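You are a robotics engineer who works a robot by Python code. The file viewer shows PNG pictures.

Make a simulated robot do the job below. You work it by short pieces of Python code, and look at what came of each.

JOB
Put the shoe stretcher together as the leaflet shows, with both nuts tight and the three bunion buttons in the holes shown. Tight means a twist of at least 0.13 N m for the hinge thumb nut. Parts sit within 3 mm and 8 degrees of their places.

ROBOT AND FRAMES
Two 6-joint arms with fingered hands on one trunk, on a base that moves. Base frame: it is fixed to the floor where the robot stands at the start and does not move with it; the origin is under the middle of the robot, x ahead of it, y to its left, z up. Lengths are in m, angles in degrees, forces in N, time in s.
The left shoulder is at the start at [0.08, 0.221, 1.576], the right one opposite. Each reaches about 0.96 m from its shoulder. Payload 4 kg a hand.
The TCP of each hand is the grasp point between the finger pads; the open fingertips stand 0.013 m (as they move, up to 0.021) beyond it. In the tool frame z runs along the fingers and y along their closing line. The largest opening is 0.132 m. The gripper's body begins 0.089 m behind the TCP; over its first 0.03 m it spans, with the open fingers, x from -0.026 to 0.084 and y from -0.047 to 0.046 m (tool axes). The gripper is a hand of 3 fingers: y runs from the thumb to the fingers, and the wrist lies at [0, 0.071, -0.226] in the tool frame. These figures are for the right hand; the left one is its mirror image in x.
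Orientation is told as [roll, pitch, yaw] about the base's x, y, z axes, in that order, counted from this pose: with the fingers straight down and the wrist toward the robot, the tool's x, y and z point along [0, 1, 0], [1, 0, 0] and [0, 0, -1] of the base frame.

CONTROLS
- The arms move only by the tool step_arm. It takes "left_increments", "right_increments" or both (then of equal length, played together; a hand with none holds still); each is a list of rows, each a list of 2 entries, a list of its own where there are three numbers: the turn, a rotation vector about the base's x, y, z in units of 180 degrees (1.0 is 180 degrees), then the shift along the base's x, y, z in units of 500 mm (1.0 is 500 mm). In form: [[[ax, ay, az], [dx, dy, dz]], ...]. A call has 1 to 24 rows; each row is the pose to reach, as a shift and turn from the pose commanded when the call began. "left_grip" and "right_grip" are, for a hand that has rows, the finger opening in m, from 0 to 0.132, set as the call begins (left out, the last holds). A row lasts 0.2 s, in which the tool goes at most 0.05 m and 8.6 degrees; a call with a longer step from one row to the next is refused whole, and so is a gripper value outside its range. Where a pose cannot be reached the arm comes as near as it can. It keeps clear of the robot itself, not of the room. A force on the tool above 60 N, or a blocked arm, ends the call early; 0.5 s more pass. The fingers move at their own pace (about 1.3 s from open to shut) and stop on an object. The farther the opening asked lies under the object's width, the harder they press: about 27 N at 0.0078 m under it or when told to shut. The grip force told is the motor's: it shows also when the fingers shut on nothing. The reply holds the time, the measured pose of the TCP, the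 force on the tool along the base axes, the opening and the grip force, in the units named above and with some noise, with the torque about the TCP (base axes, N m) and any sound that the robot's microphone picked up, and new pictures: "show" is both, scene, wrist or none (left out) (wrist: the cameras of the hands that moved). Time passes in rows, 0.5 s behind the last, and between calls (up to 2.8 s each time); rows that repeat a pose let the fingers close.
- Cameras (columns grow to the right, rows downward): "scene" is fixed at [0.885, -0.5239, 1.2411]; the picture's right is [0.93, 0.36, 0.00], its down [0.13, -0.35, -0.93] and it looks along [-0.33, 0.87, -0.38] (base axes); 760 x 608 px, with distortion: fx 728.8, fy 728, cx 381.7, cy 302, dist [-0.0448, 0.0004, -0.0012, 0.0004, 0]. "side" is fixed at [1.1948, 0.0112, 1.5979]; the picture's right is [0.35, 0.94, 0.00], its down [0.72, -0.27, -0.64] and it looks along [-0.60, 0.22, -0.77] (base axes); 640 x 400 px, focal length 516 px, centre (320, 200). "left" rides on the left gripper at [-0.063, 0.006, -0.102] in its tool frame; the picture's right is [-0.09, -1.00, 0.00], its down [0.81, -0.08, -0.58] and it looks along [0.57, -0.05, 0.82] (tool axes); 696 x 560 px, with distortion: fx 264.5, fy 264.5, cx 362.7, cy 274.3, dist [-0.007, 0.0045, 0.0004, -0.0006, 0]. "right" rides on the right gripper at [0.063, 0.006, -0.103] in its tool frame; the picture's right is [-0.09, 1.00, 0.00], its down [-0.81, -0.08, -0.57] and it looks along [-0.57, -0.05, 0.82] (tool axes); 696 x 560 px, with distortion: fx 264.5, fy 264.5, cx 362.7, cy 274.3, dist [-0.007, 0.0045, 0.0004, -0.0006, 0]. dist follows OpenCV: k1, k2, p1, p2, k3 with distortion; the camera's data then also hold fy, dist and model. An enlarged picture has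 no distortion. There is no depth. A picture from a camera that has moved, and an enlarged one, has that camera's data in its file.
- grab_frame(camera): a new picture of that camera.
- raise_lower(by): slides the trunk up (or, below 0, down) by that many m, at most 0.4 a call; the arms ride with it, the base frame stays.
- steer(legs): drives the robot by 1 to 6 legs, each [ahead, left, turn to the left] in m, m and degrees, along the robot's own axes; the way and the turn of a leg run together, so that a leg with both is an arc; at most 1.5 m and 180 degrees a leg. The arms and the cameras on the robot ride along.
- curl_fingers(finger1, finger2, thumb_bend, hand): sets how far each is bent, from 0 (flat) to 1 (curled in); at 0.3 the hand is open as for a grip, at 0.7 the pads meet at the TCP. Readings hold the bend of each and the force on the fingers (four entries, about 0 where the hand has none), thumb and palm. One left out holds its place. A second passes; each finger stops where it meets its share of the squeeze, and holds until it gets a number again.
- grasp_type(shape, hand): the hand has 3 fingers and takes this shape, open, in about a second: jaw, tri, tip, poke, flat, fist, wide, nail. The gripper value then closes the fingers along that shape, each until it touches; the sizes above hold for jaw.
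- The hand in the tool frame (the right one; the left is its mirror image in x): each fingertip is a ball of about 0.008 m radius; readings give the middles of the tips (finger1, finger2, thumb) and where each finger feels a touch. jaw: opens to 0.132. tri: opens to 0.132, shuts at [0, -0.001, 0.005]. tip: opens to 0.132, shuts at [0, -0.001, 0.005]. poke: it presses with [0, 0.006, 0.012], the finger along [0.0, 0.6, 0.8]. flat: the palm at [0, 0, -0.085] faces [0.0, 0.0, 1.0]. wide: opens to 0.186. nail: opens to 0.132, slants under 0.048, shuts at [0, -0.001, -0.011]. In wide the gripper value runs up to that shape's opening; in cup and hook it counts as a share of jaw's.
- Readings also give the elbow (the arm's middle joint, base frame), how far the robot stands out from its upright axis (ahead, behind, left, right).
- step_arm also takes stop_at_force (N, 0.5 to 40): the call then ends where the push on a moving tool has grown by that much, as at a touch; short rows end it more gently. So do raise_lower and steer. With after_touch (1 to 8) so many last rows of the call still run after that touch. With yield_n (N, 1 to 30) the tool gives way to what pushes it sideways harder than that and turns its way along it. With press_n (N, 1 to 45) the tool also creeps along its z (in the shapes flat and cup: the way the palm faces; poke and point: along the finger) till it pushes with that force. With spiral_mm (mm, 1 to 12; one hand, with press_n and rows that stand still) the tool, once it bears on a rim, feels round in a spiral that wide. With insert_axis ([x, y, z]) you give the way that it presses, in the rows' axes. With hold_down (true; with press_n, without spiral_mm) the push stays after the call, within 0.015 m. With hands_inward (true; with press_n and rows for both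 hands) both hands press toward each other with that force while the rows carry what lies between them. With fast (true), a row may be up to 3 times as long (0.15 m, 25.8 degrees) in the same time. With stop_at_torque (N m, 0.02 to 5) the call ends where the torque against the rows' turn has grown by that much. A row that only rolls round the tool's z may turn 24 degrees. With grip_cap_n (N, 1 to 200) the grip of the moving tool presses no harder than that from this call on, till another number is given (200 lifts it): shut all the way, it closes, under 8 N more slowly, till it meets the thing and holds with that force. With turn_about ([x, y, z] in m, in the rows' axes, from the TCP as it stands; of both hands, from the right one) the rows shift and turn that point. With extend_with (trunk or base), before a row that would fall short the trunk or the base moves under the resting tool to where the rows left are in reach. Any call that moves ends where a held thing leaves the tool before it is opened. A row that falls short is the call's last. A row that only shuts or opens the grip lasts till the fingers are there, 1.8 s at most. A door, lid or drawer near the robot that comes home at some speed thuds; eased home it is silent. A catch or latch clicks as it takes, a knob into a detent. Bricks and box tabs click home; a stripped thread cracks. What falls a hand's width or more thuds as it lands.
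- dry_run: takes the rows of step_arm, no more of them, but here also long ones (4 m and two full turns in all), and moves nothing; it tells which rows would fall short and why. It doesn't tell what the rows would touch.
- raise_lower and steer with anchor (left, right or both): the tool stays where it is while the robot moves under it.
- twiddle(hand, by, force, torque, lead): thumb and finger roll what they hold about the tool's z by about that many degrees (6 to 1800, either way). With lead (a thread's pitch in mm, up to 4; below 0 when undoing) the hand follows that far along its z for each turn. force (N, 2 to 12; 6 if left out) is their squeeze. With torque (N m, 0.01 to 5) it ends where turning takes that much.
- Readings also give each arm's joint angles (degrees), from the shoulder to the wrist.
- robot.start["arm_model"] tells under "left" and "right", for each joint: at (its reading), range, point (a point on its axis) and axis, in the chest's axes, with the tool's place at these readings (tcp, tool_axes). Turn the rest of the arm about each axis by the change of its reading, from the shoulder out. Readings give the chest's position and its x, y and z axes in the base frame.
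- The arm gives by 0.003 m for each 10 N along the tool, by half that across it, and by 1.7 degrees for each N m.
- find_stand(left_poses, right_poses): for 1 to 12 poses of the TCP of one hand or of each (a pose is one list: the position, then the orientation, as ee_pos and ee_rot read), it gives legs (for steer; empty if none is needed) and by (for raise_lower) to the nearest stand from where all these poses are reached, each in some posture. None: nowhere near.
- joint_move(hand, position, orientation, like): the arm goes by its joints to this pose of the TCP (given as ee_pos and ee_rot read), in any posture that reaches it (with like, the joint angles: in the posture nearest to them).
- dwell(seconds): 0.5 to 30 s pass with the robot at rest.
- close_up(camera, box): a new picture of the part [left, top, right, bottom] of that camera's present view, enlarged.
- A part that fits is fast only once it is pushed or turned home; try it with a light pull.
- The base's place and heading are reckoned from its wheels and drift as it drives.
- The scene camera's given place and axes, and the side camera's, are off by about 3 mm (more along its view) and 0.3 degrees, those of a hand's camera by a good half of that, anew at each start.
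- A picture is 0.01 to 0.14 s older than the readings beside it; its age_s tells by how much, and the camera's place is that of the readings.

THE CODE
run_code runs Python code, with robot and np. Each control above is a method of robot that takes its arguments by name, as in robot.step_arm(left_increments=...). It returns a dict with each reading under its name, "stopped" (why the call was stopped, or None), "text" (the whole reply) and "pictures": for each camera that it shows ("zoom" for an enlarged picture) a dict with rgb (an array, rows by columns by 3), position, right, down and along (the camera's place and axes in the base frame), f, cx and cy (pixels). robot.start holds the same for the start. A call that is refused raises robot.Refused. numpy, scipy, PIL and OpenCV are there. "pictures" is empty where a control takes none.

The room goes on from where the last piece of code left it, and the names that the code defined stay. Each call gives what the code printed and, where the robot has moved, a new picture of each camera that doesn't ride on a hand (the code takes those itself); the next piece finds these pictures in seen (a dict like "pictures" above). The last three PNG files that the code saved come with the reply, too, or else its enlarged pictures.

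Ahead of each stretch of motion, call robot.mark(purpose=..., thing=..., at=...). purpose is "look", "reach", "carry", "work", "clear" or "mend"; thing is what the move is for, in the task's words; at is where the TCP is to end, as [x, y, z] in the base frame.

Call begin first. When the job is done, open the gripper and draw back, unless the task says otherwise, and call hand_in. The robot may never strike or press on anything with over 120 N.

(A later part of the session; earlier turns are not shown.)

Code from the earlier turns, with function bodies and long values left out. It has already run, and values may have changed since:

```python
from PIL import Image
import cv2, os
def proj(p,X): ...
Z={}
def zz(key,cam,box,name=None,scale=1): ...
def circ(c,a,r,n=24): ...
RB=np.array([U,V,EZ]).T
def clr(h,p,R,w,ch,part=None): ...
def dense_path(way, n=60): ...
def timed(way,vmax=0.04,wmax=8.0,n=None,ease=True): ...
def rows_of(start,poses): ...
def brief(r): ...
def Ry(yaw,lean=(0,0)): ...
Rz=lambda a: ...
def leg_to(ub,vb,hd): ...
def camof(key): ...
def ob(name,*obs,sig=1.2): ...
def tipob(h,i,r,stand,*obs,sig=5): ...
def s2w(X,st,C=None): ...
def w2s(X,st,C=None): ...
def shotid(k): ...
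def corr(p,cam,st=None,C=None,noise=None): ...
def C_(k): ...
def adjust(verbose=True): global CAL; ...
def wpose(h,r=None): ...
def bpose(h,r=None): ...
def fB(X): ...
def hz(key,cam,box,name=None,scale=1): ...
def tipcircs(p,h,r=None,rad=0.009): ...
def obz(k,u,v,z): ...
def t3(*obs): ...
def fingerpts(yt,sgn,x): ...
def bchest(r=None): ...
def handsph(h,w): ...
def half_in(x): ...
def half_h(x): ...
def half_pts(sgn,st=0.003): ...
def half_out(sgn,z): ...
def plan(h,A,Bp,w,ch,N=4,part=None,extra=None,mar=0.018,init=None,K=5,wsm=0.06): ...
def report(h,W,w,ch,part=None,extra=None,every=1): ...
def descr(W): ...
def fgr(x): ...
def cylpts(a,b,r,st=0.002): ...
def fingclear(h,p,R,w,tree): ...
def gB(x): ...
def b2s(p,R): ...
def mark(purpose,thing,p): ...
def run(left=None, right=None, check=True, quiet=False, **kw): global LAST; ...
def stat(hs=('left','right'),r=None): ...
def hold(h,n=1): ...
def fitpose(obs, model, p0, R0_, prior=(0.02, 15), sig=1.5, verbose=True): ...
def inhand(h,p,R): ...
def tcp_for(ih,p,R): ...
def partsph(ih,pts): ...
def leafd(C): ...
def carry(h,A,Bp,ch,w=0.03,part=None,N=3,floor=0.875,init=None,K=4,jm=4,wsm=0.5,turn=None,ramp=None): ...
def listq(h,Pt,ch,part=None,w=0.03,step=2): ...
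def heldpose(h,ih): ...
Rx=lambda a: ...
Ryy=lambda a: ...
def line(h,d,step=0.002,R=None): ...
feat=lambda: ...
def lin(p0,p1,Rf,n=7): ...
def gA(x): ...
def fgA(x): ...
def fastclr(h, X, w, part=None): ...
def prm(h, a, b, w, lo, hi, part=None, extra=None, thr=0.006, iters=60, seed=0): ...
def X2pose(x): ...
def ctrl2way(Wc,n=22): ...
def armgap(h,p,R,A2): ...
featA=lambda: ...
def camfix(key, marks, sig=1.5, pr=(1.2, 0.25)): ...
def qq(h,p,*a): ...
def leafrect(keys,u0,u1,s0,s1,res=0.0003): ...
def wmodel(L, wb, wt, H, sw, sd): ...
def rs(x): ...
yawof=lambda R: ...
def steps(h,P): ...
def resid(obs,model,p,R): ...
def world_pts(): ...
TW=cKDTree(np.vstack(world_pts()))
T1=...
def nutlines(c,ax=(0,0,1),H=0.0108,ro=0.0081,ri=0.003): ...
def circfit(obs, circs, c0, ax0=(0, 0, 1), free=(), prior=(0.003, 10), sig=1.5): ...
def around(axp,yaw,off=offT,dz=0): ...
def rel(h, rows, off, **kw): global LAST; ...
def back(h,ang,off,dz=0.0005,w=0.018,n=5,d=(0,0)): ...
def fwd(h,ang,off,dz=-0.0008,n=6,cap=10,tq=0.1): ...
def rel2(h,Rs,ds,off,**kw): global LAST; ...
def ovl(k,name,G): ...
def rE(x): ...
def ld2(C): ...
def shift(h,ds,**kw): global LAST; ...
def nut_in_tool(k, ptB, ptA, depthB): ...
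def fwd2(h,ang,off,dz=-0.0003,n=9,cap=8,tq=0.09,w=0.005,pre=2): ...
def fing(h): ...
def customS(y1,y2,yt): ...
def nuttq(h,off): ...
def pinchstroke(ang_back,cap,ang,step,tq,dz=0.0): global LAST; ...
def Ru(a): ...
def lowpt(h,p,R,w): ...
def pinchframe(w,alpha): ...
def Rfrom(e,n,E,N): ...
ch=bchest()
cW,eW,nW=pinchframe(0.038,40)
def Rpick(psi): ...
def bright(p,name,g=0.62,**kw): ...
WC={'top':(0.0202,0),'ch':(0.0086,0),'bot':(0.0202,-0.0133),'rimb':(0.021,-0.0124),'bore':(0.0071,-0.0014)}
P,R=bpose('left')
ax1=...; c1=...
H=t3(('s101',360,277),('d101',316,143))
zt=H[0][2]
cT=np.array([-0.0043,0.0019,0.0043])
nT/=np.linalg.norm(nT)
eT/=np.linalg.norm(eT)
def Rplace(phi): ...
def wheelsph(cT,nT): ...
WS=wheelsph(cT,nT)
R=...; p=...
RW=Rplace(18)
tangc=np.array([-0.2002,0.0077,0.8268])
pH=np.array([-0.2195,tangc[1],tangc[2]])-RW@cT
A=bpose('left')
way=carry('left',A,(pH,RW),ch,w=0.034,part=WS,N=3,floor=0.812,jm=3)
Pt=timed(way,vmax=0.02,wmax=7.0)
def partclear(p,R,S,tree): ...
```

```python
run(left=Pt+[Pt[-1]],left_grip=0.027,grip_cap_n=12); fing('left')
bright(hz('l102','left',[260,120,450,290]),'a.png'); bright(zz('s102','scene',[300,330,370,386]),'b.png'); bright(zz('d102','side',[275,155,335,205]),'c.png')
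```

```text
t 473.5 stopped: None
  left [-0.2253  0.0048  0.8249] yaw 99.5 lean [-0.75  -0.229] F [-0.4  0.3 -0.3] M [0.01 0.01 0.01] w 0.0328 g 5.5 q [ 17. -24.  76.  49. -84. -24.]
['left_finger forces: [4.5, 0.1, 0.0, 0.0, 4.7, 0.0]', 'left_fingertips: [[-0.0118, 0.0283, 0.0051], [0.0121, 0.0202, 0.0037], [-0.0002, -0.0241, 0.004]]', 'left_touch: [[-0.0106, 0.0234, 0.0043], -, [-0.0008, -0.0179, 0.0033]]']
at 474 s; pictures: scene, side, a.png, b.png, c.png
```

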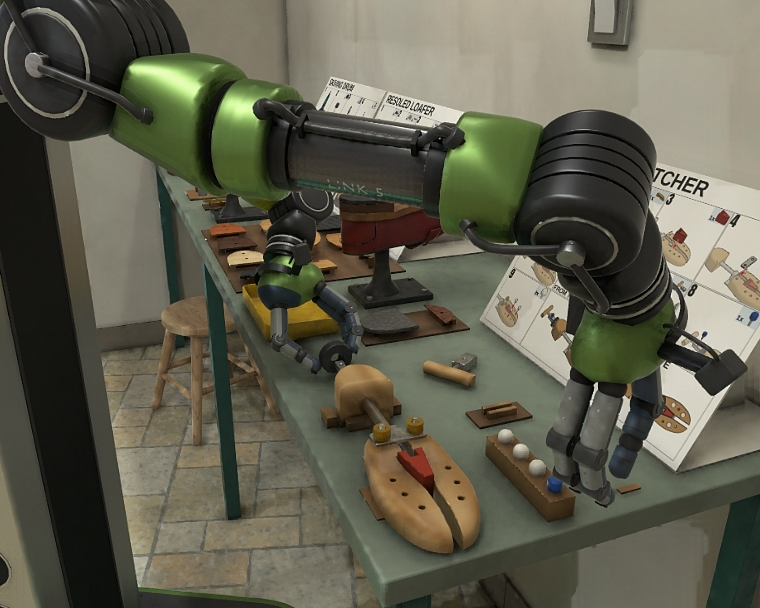

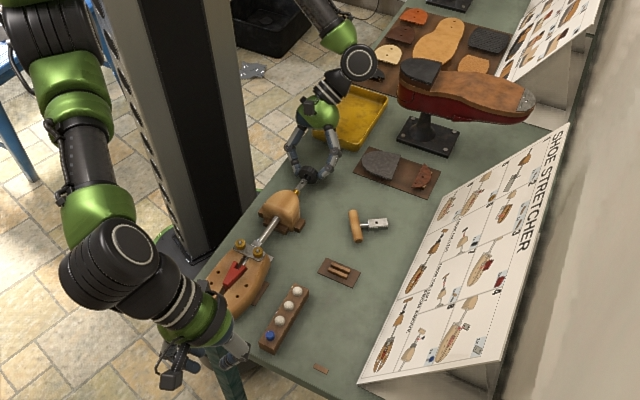

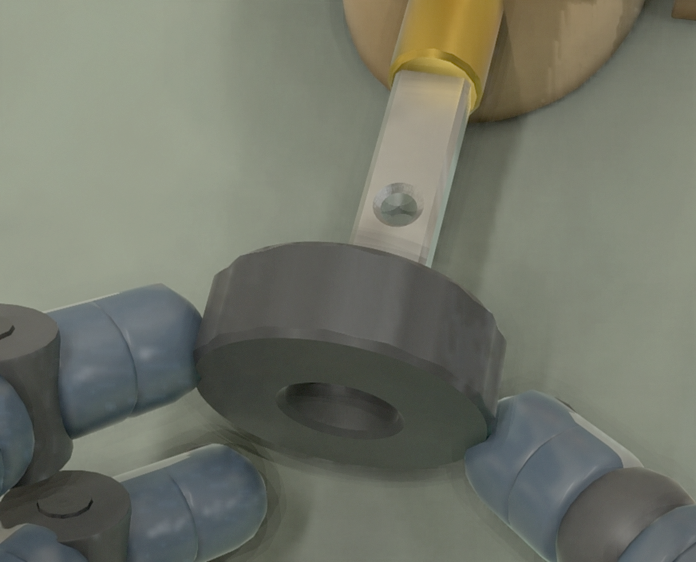

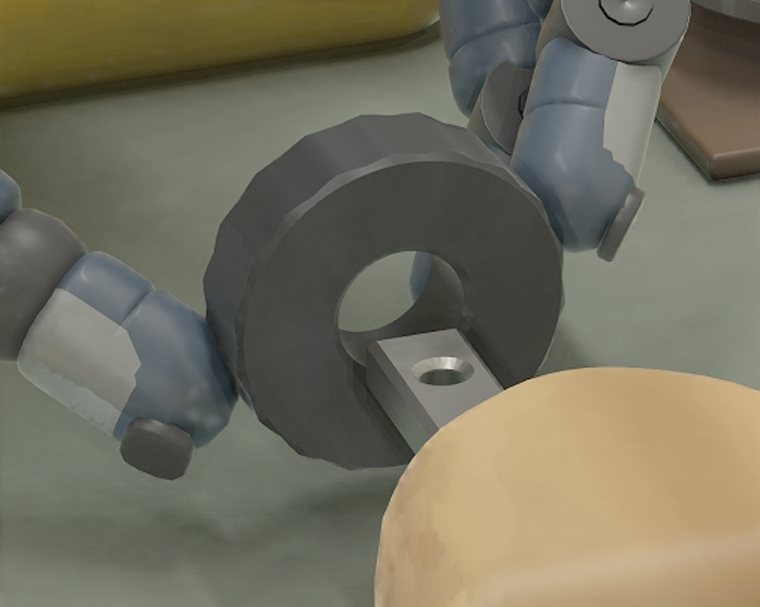

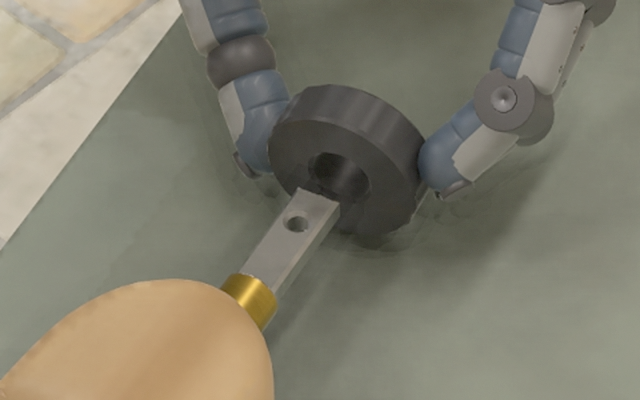

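```python
WC={'top':(0.0202,0),'ch':(0.0086,0),'bot':(0.0202,-0.0133),'chb':(0.0086,-0.0133)}
P,R=bpose('left'); c0=P+R@cT
fx=[('s102','bot',[(244,350),(430,161),(340,186),(560,285),(531,200),(272,255),(290,438)]),('s102','chb',[(335,320),(420,247),(467,290),(360,270)]),
    ('d102','bot',[(269,145),(320,116),(417,195),(375,233),(380,145)]),('d102','chb',[(309,168),(335,152),(371,190),(355,205)])]
hd=[('l102','top',[(199,372),(260,338),(340,343),(430,380),(490,435),(400,468),(280,445)]),('l102','ch',[(277,397),(320,383),(404,422),(360,439)]),('l102','bot',[(310,242),(420,265),(250,252)])]
print('pred',c0.round(4),(R@nT).round(3))
cf,af,_=circfit(fx,WC,c0,ax0=(-1,0,0)); print('front face centre',(cf-af*0.0133).round(4))
chd,ah,_=circfit(hd,WC,c0,ax0=(-1,0,0)); print('front face centre',(chd-ah*0.0133).round(4),'in tool',(R.T@(chd-P)).round(4),(R.T@-ah).round(3))
print('hole fixed',t3(('s102',443,370),('d102',296,221)),'hole in hand cam',obz('l102',398,204,0.8297), t3(('s102',443,370),('d102',296,221),('l102',398,204)))
print('tang edges in hand cam',[obz('l102',u,v,0.8297).round(4) for u,v in((397,72),(463,78),(358,244),(426,262))])
bright(C_('s102'),'b.png',lines=[circ(fB(cf-af*0.0133),RB@af,0.0202),circ(fB(cf-af*0.0133),RB@af,0.0086),circ(fB(cf),RB@af,0.0071)])
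bright(C_('l102'),'a.png',lines=[circ(fB([u,0.0075,0.8268]),RB@np.array([1.,0,0]),0.0068) for u in(-0.166,)])
```

```text
pred [-0.2197  0.0075  0.8258] [ 1.    -0.001 -0.004]
c [-0.2231  0.0083  0.8279] ax [-0.997 -0.075  0.032] {} sd [0.24 0.18 0.26 0.65 0.66] res 2.9
front face centre [-0.2098  0.0093  0.8275]
c [-0.2204  0.0077  0.8285] ax [-1.    -0.005  0.025] {} sd [0.25 0.17 0.52 0.37 0.57] res 2.4
front face centre [-0.2071  0.0078  0.8282] in tool [-0.0059  0.0026  0.0021] [-0.622 -0.162  0.766]
hole fixed (array([-0.1894,  0.0073,  0.8302]), [0.1, 0.1]) hole in hand cam [-0.1874  0.0068  0.8297] (array([-0.1886,  0.007 ,  0.8308]), [0.2, 0.7, 0.6])
tang edges in hand cam [array([-0.1645,  0.0119,  0.8297]), array([-0.1642,  0.0017,  0.8297]), array([-0.1948,  0.0111,  0.8297]), array([-0.1961,  0.0008,  0.8297])]
at 474 s; pictures: b.png, a.png
```

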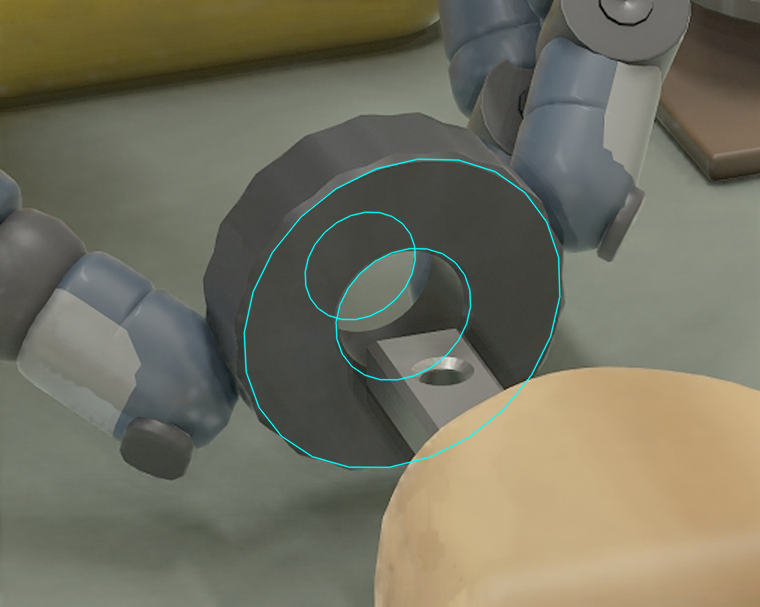

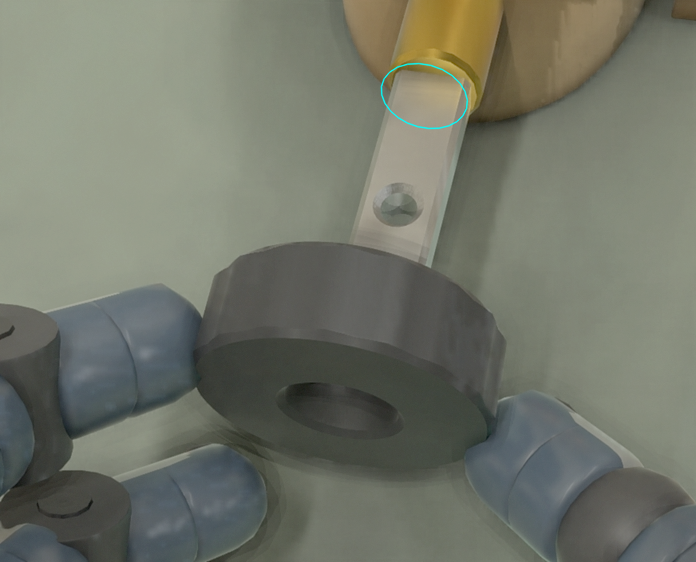

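```python
offW=cT+nT*0.0133
dd=np.array([0,-0.0015,-0.0005])
rows=[(-0.6,dd*0.7+[0.002,0,0]),(-1.2,dd+[0.005,0,0])]+[(-1.2,dd+[u,-0.004*(u-0.005)*1,0]) for u in(0.009,0.013,0.017,0.021,0.025,0.029,0.033,0.037)]
rel('left',rows,offW,stop_at_force=3.0); fing('left')
bright(hz('l103','left',[260,120,450,290]),'a.png'); bright(zz('s103','scene',[310,335,380,391]),'b.png'); bright(zz('d103','side',[265,165,325,215]),'c.png')
```

```text
t 476.0 stopped: None
  left [-0.1905  0.0035  0.8239] yaw 98.3 lean [-0.751 -0.214] F [-0.1  0.1 -0.2] M [-0.01 -0.01  0.02] w 0.0328 g 5.4 q [  2. -23.  75.  56. -76. -16.]
['left_finger forces: [4.5, 0.1, 0.0, 0.0, 4.5, 0.1]', 'left_fingertips: [[-0.0118, 0.0283, 0.0051], [0.0121, 0.0202, 0.0037], [-0.0002, -0.0241, 0.004]]', 'left_touch: [[-0.0104, 0.0224, 0.0051], -, [-0.0011, -0.0176, 0.0045]]']
at 476 s; pictures: scene, side, a.png, b.png, c.png
```

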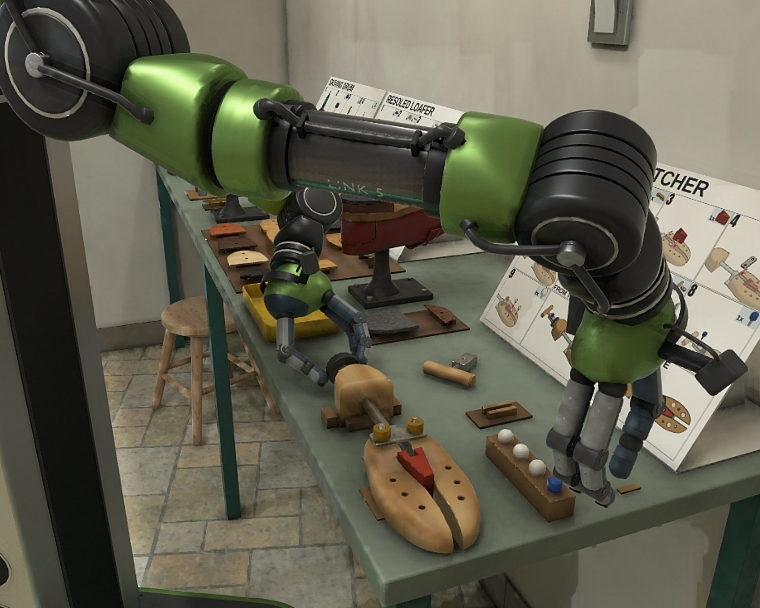

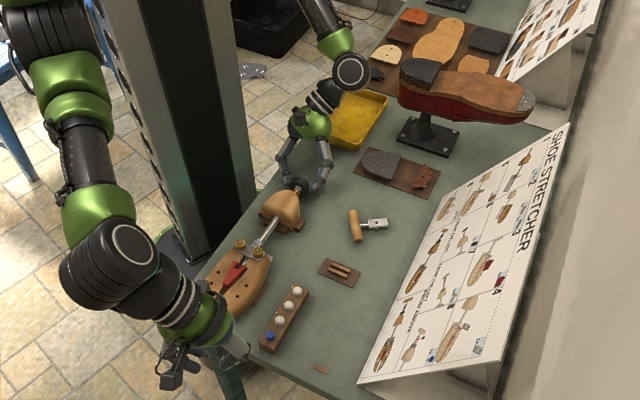

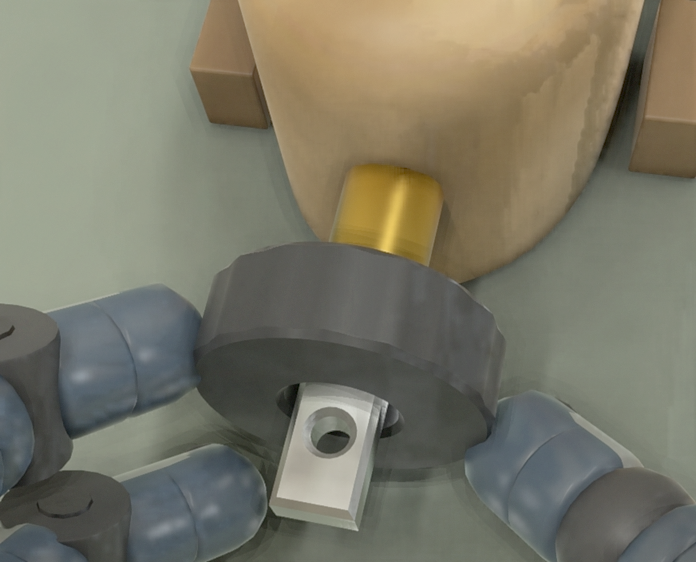

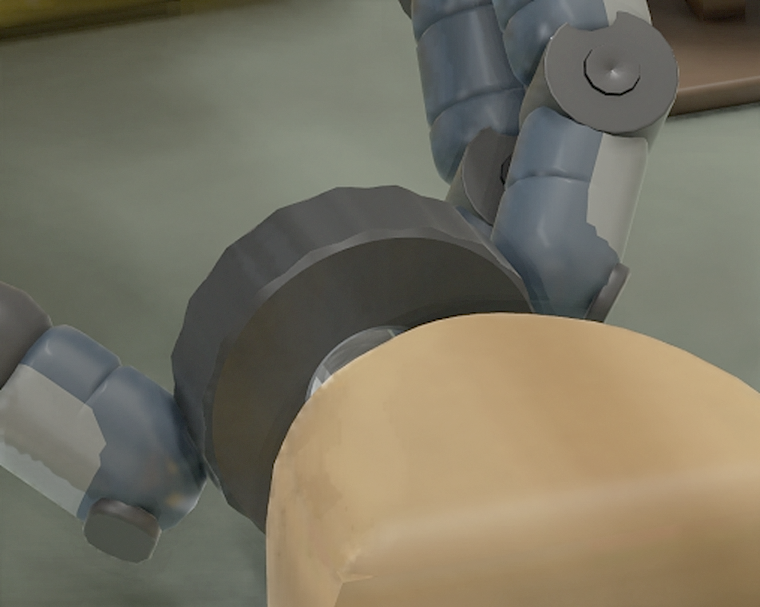

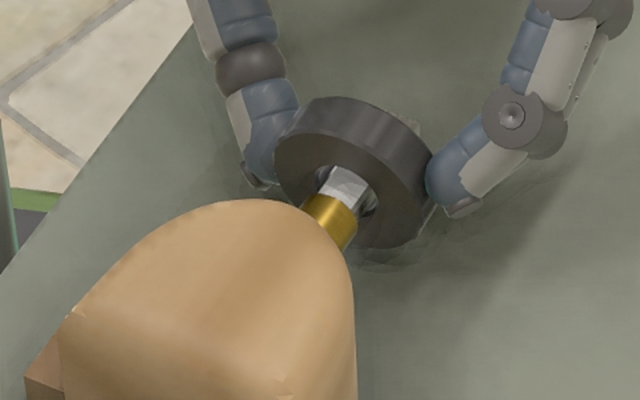

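```python
shift('left',[(u,0,0) for u in np.arange(0.002,0.0261,0.002)],stop_at_force=4.0); fing('left')
bright(hz('l104','left',[260,120,450,290]),'a.png'); bright(zz('s104','scene',[310,335,380,391]),'b.png'); bright(zz('d104','side',[265,165,325,215]),'c.png')
```

```text
t 479.2 stopped: None
  left [-0.1643  0.0027  0.8239] yaw 98.4 lean [-0.752 -0.214] F [-2.5 -0.   0.2] M [ 0.   -0.01  0.02] w 0.028 g 2.8 q [ -7. -21.  74.  60. -70. -12.]
['left_finger forces: [3.4, 0.0, 0.1, 0.1, 3.3, 0.1]', 'left_fingertips: [[-0.0121, 0.024, 0.0046], [0.0121, 0.0202, 0.0037], [-0.0005, -0.0211, 0.004]]', 'left_touch: [[-0.0113, 0.0219, 0.0051], -, [-0.0011, -0.0168, 0.0043]]']
at 479 s; pictures: scene, side, a.png, b.png, c.png
```

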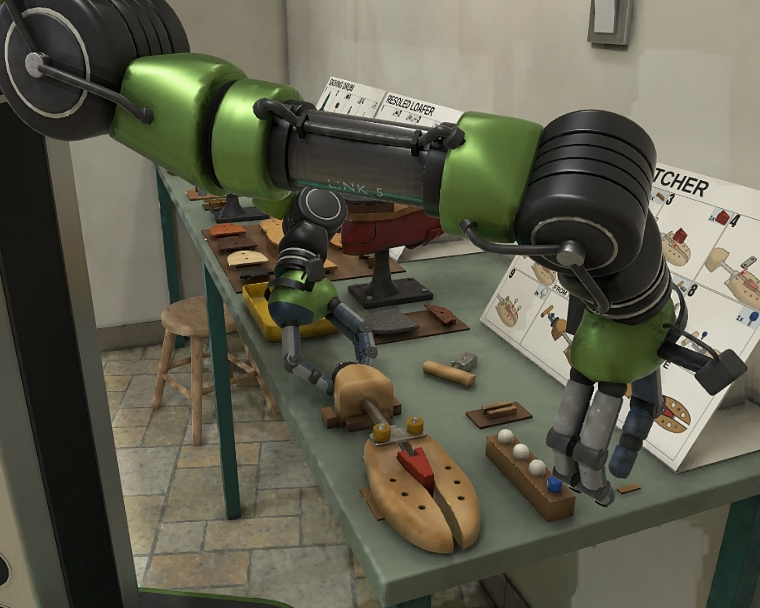

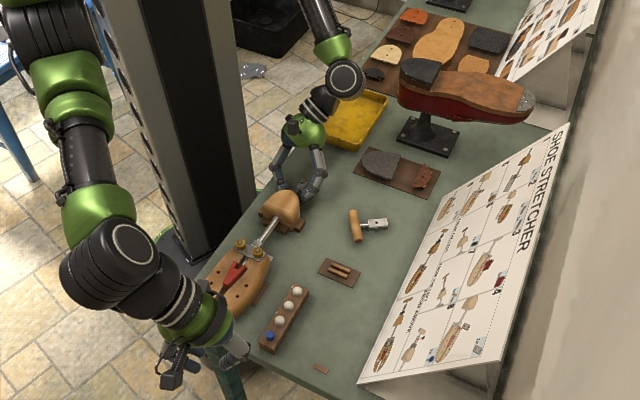

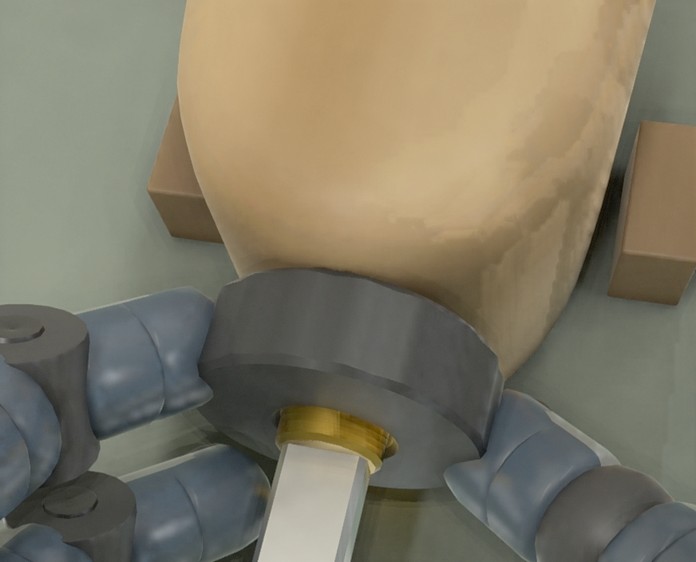

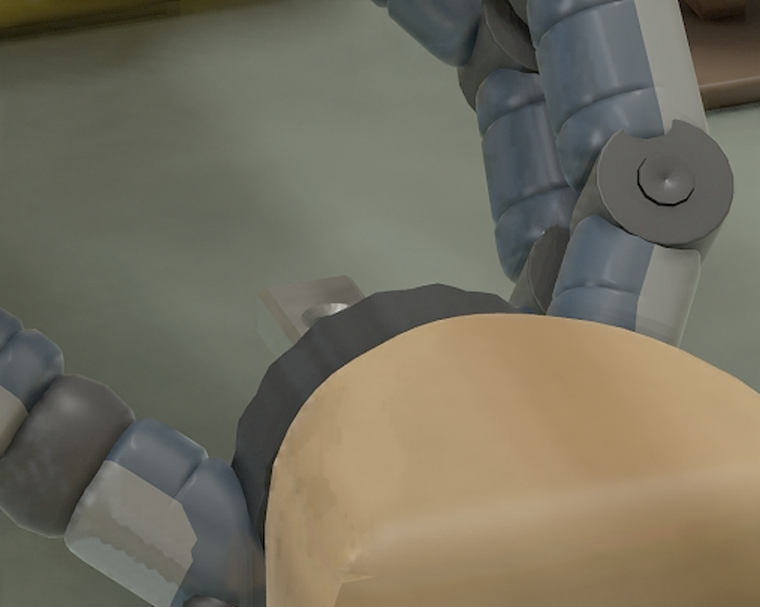

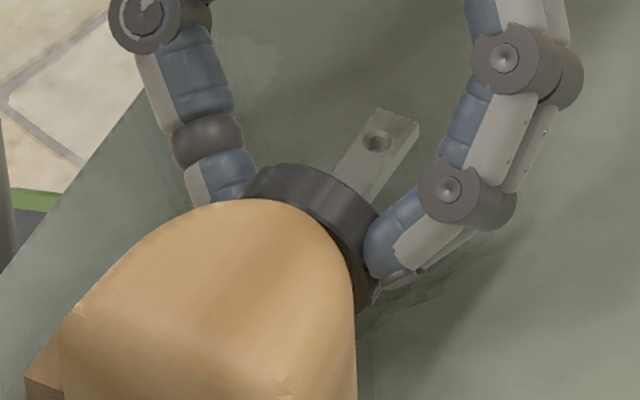

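```python
P,R=bpose('left'); c0=P+R@cT
hd=[('l104','top',[(201,376),(260,362),(340,371),(430,410),(485,458),(400,489),(230,430)]),('l104','ch',[(275,420),(320,405),(398,447),(385,456)]),('l104','bot',[(320,268),(420,296),(250,275)])]
chd,ah,_=circfit(hd,WC,c0,ax0=(-1,0,0),prior=(0.005,10)); print('front face centre',(chd-ah*0.0133).round(4))
print('collar rear top l104',obz('l104',333,424,0.8338),'tang start',obz('l104',322,449,0.8297))
print('collar-heel junction l103',obz('l103',395,166,0.8338),'hole l103',obz('l103',331,431,0.8297),'l102 collar rear',obz('l102',440,50,0.8338))
print('hole now',t3(('s104',327,315),('d104',376,139)))
print([k for k in Z.keys() if 'leaf' in k or k.startswith('d_') or k.startswith('s_')][:80])
zz('dleaf1','side',[360,200,520,385],'a.png'); zz('sleaf1','scene',[480,250,620,380],'b.png')
```

```text
c [-0.1623  0.0049  0.8253] ax [-0.999  0.049  0.018] {} sd [0.25 0.16 0.56 0.39 0.45] res 2.7
front face centre [-0.149   0.0043  0.825 ]
collar rear top l104 [-0.1642  0.0041  0.8338] tang start [-0.1664  0.0056  0.8297]
collar-heel junction l103 [-0.1495  0.0054  0.8338] hole l103 [-0.1886  0.0068  0.8297] l102 collar rear [-0.1635  0.0053  0.8338]
hole now (array([-0.1903,  0.0068,  0.8299]), [0.0, 0.0])
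['s_fr', 'd_fr', 'd_heel', 's_btn', 'd_btn', 's_wedge', 'd_wedge', 's_plate', 'd_plate', 's_toe', 'd_toe', 's_shoe', 'd_shoe', 's_wheel', 's_lf1', 'd_lf1', 's_lf2', 'd_lf2', 's_hand', 'd_hand', 's_lhand', 's_far', 'd_far', 'd_hand2', 's_hand2', 's_wall', 'd_under', 's_under', 's_h2', 'd_h2', 's_lf', 'd_heel2', 's_t1', 'd_t1', 'd_L0', 'd_L1', 'd_L2', 'd_L3', 'd_L4', 'd_L5', 'd_L6', 'd_L7', 's_open']
at 479 s; pictures: a.png, b.png
```

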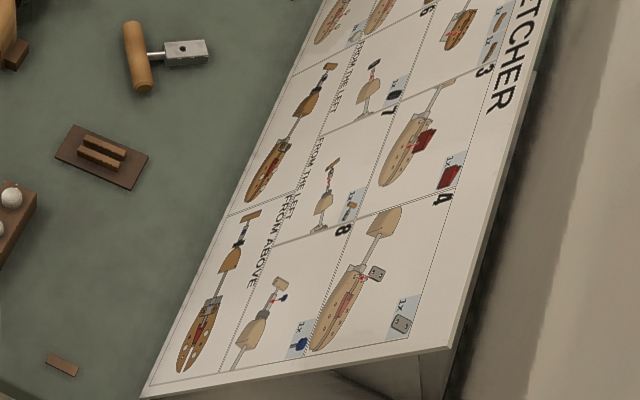

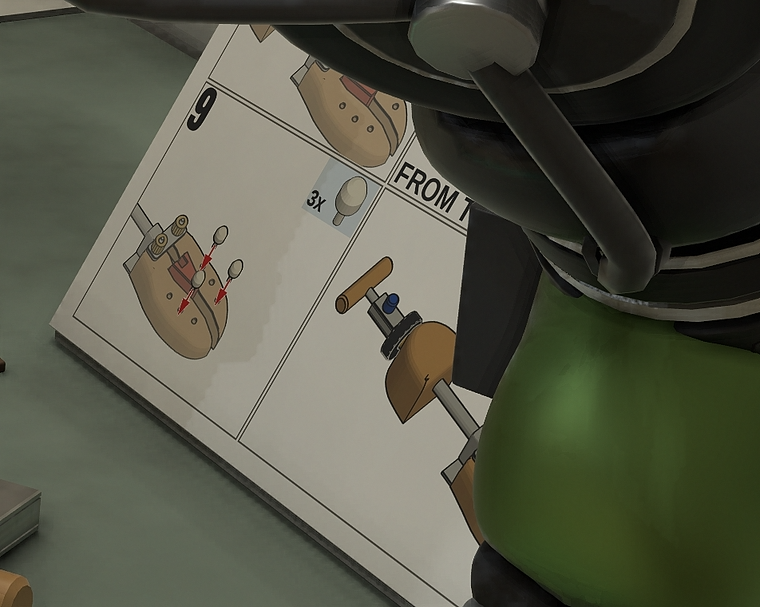

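```python
p=zz('dleaf2','side',[408,295,458,350]); im=np.asarray(p['rgb']); Image.fromarray(im).save('a.png')
p=zz('dleaf3','side',[432,222,482,277]); im=np.asarray(p['rgb']); Image.fromarray(im).save('b.png')
zz('sleaf2','scene',[535,298,585,345],'c.png')
```

```text
at 479 s; pictures: a.png, b.png, c.png
```

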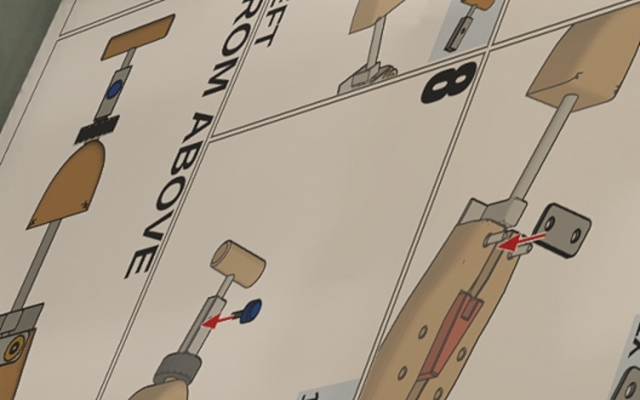

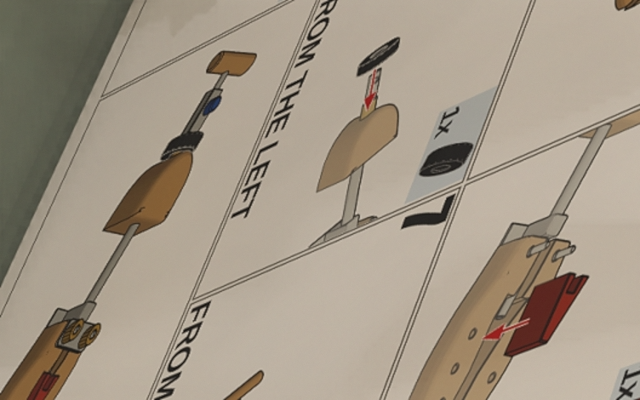

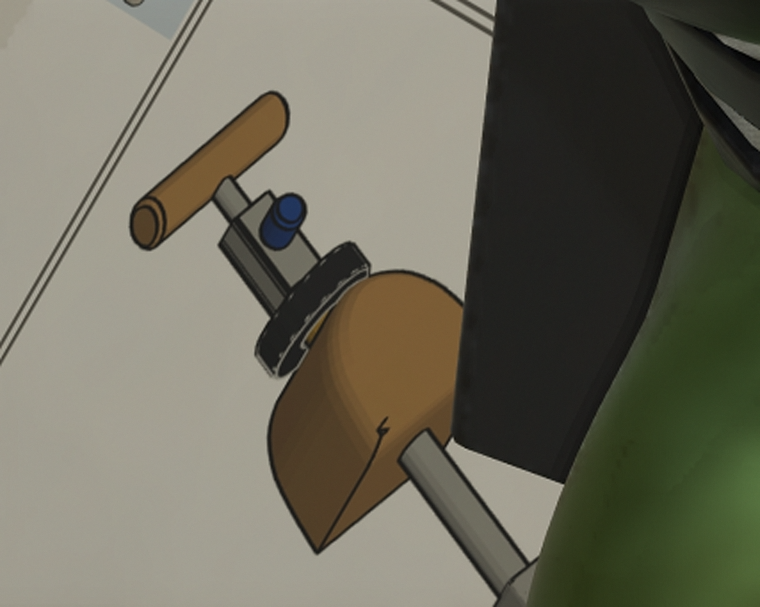

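```python
p=zz('dleaf4','side',[385,295,455,385]); cam=C_('dleaf4')
def rect(cam,u0,u1,s0,s1,res=0.0002,v0=0.264):
    k=0.579; d=np.array([0,k,1.])/np.hypot(k,1)
    us=np.arange(u0,u1,res); ss=np.arange(s1,s0,-res); U,S_=np.meshgrid(us,ss)
    Pb=np.stack([U,v0+d[1]*S_,0.801+d[2]*S_],-1).reshape(-1,3)
    W=np.array([fB(Pb[0])+0]*1); O=fB(np.zeros(3)); Wd=O+Pb@RB.T
    q=proj(cam,Wd).reshape(len(ss),len(us),2).astype(np.float32)
    return cv2.remap(np.asarray(cam['rgb']).astype(np.uint8),q[...,0],q[...,1],cv2.INTER_CUBIC)
im=rect(cam,-0.06,0.12,0.0,0.08); Image.fromarray(im).save('a.png')
p=zz('dleaf5','side',[410,296,435,322]); im=rect(C_('dleaf5'),-0.035,0.035,0.018,0.062,res=0.00008); Image.fromarray(im).save('b.png')
```

```text
at 479 s; pictures: a.png, b.png
```

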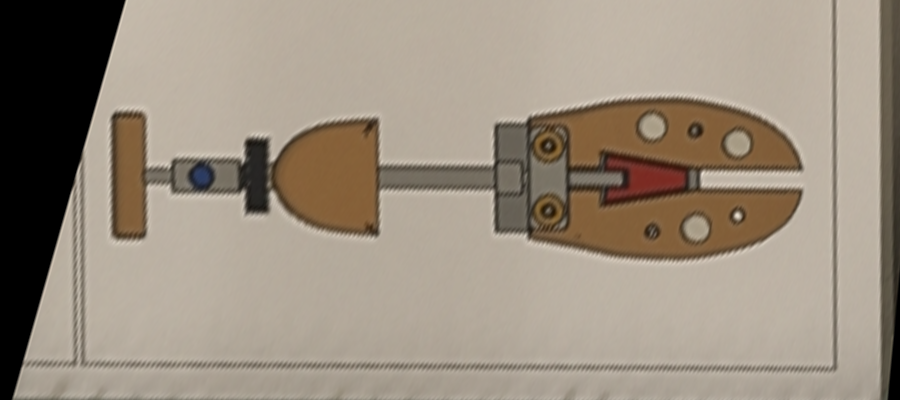

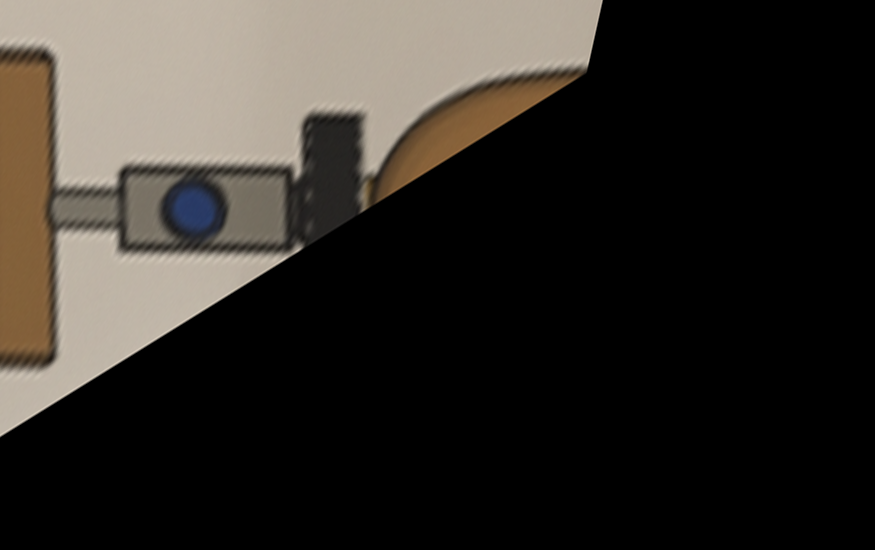

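```python
shift('left',[(-0.0015,0,0),(-0.003,0,0)]); fing('left')
bright(hz('l105','left',[260,120,450,290]),'a.png'); bright(zz('d105','side',[275,175,315,205]),'c.png')
```

```text
t 480.2 stopped: None
  left [-0.167   0.0028  0.8241] yaw 98.2 lean [-0.753 -0.213] F [1.3 0.1 0.1] M [-0.02 -0.02 -0.01] w 0.0293 g 3.3 q [ -6. -21.  74.  60. -70. -12.]
['left_finger forces: [1.8, 0.0, 0.0, 0.0, 1.6, 0.0]', 'left_fingertips: [[-0.0121, 0.024, 0.0046], [0.0114, 0.0211, 0.0049], [0.0002, -0.0221, 0.0039]]', 'left_touch: [[-0.0111, 0.0221, 0.0052], -, [-0.0009, -0.0181, 0.0033]]']
at 480 s; pictures: scene, side, a.png, c.png
```

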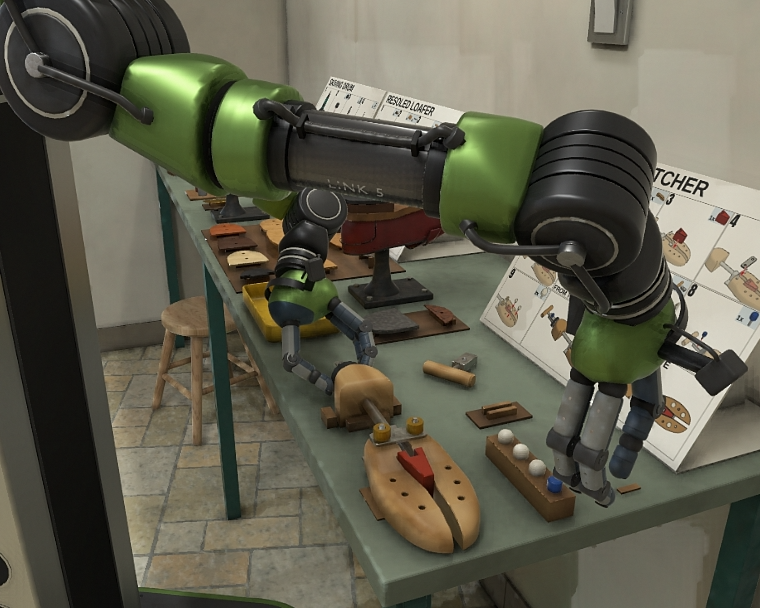

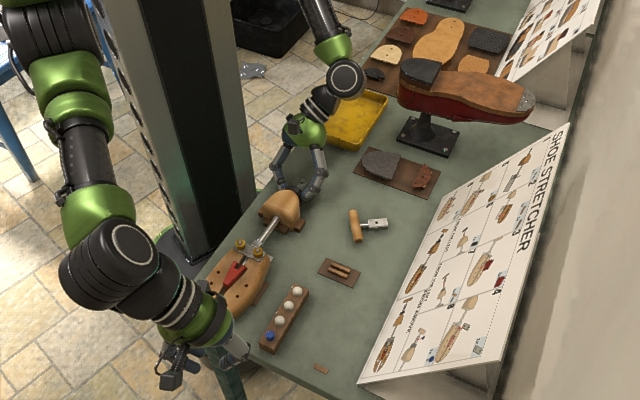

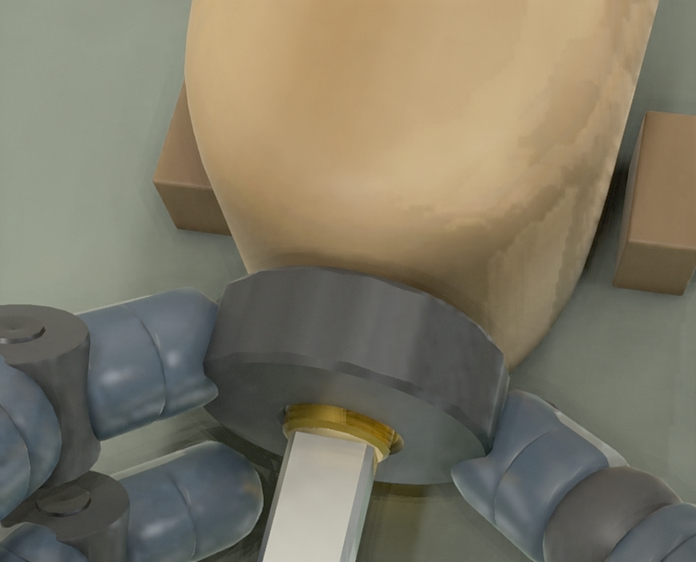

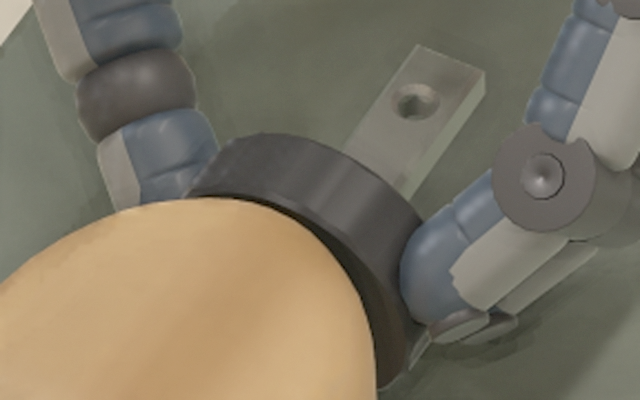

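```python
P,R=bpose('left'); c0=P+R@cT
hd=[('l105','top',[(207,374),(260,361),(340,369),(430,404),(492,452),(410,484),(240,431)]),('l105','ch',[(283,418),(320,403),(404,443),(392,452)]),('l105','bot',[(320,266),(420,291),(255,271)])]
chd,ah,_=circfit(hd,WC,c0,ax0=(-1,0,0),prior=(0.005,10)); print('front face centre',(chd-ah*0.0133).round(4))
print('tang start',obz('l105',330,436,0.8297), 'hole by side',obz('d105',414,101,0.8299))
cs,as_,_=circfit([('d105','bot',[(230,170),(280,180),(330,205),(375,250),(400,300)]),('d105','top',[(262,132),(320,143),(380,175),(415,213)])],{'top':(0.0205,0),'bot':(0.0205,-0.0133)},np.array([-0.165,0.0065,0.8268]),ax0=(-1,0,0),prior=(0.001,2))
bright(zz('s106','scene',[415,345,485,395]),'a.png',g=0.8); bright(zz('d106','side',[338,200,398,250]),'b.png',g=0.8)
```

```text
c [-0.1625  0.0065  0.8251] ax [-0.999  0.042 -0.002] {} sd [0.25 0.16 0.56 0.38 0.45] res 2.8
front face centre [-0.1492  0.0059  0.8251]
tang start [-0.1652  0.0072  0.8297] hole by side [-0.1899  0.0071  0.8299]
c [-0.1614  0.0054  0.8243] ax [-0.963 -0.041 -0.265] {} sd [0.61 0.51 0.77 0.83 1.09] res 7.1
at 480 s; pictures: a.png, b.png
```

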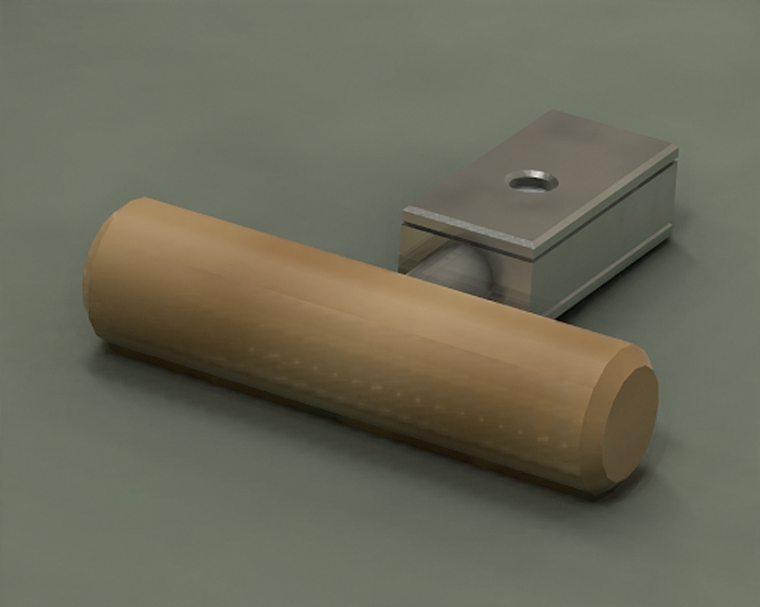

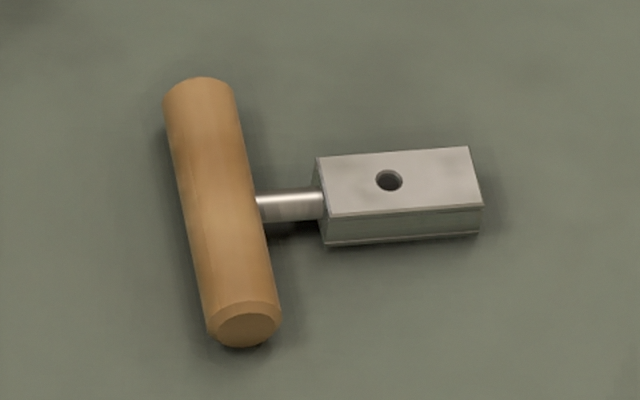

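```python
shift('left',[(-0.0015,0,0)]*1); fing('left')
bright(hz('l107','left',[260,120,450,290]),'a.png')
Hh=t3(('s106',533,181),('d106',389,180)); 
cs=[t3(('s106',*a),('d106',*b)) for a,b in(((403,209),(318,157)),((533,245),(330,214)),((678,148),(483,204)),((551,111),(468,146)))]
print(Hh); [print(c) for c in cs]
Cn=np.array([c[0] for c in cs]); ax=(Cn[2]+Cn[3]-Cn[0]-Cn[1])/2; print('len',np.linalg.norm(ax),'az',np.degrees(np.arctan2(ax[1],ax[0])),'pitch',np.degrees(np.arcsin(ax[2]/np.linalg.norm(ax))),'width',np.linalg.norm(Cn[1]-Cn[0]),np.linalg.norm(Cn[2]-Cn[3]),'centre',Cn.mean(0).round(4))
print('bottom corner',t3(('s106',672,236),('d106',478,233)),'T end',t3(('s106',630,423),('d106',246,329)))
```

```text
t 480.9 stopped: None
  left [-0.1676  0.0023  0.8232] yaw 98.4 lean [-0.753 -0.214] F [-0.1  0.2  0.3] M [ 0.01 -0.01  0.  ] w 0.0289 g 3.9 q [ -5. -21.  74.  60. -71. -13.]
['left_finger forces: [2.3, 0.0, 0.0, 0.0, 2.3, 0.0]', 'left_fingertips: [[-0.0109, 0.0241, 0.0051], [0.013, 0.02, 0.0053], [0.0002, -0.0221, 0.0039]]', 'left_touch: [[-0.0109, 0.0205, 0.0049], -, [-0.0006, -0.0183, 0.0039]]']
(array([-0.1765,  0.174 ,  0.8146]), [0.1, 0.1])
(array([-0.1756,  0.1561,  0.8143]), [0.1, 0.1])
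(array([-0.1607,  0.1656,  0.815 ]), [0.2, 0.2])
(array([-0.1809,  0.1964,  0.8133]), [0.2, 0.2])
(array([-0.1956,  0.1866,  0.8132]), [0.1, 0.1])
len 0.0366693165099278 az 123.2588200637008 pitch -2.168304905596546 width 0.01777865744290902 0.017570902236647104 centre [-0.1782  0.1762  0.814 ]
bottom corner (array([-0.1812,  0.1964,  0.8011]), [0.3, 0.3]) T end (array([-0.1253,  0.1601,  0.8097]), [0.1, 0.1])
at 481 s; pictures: scene, side, a.png
```

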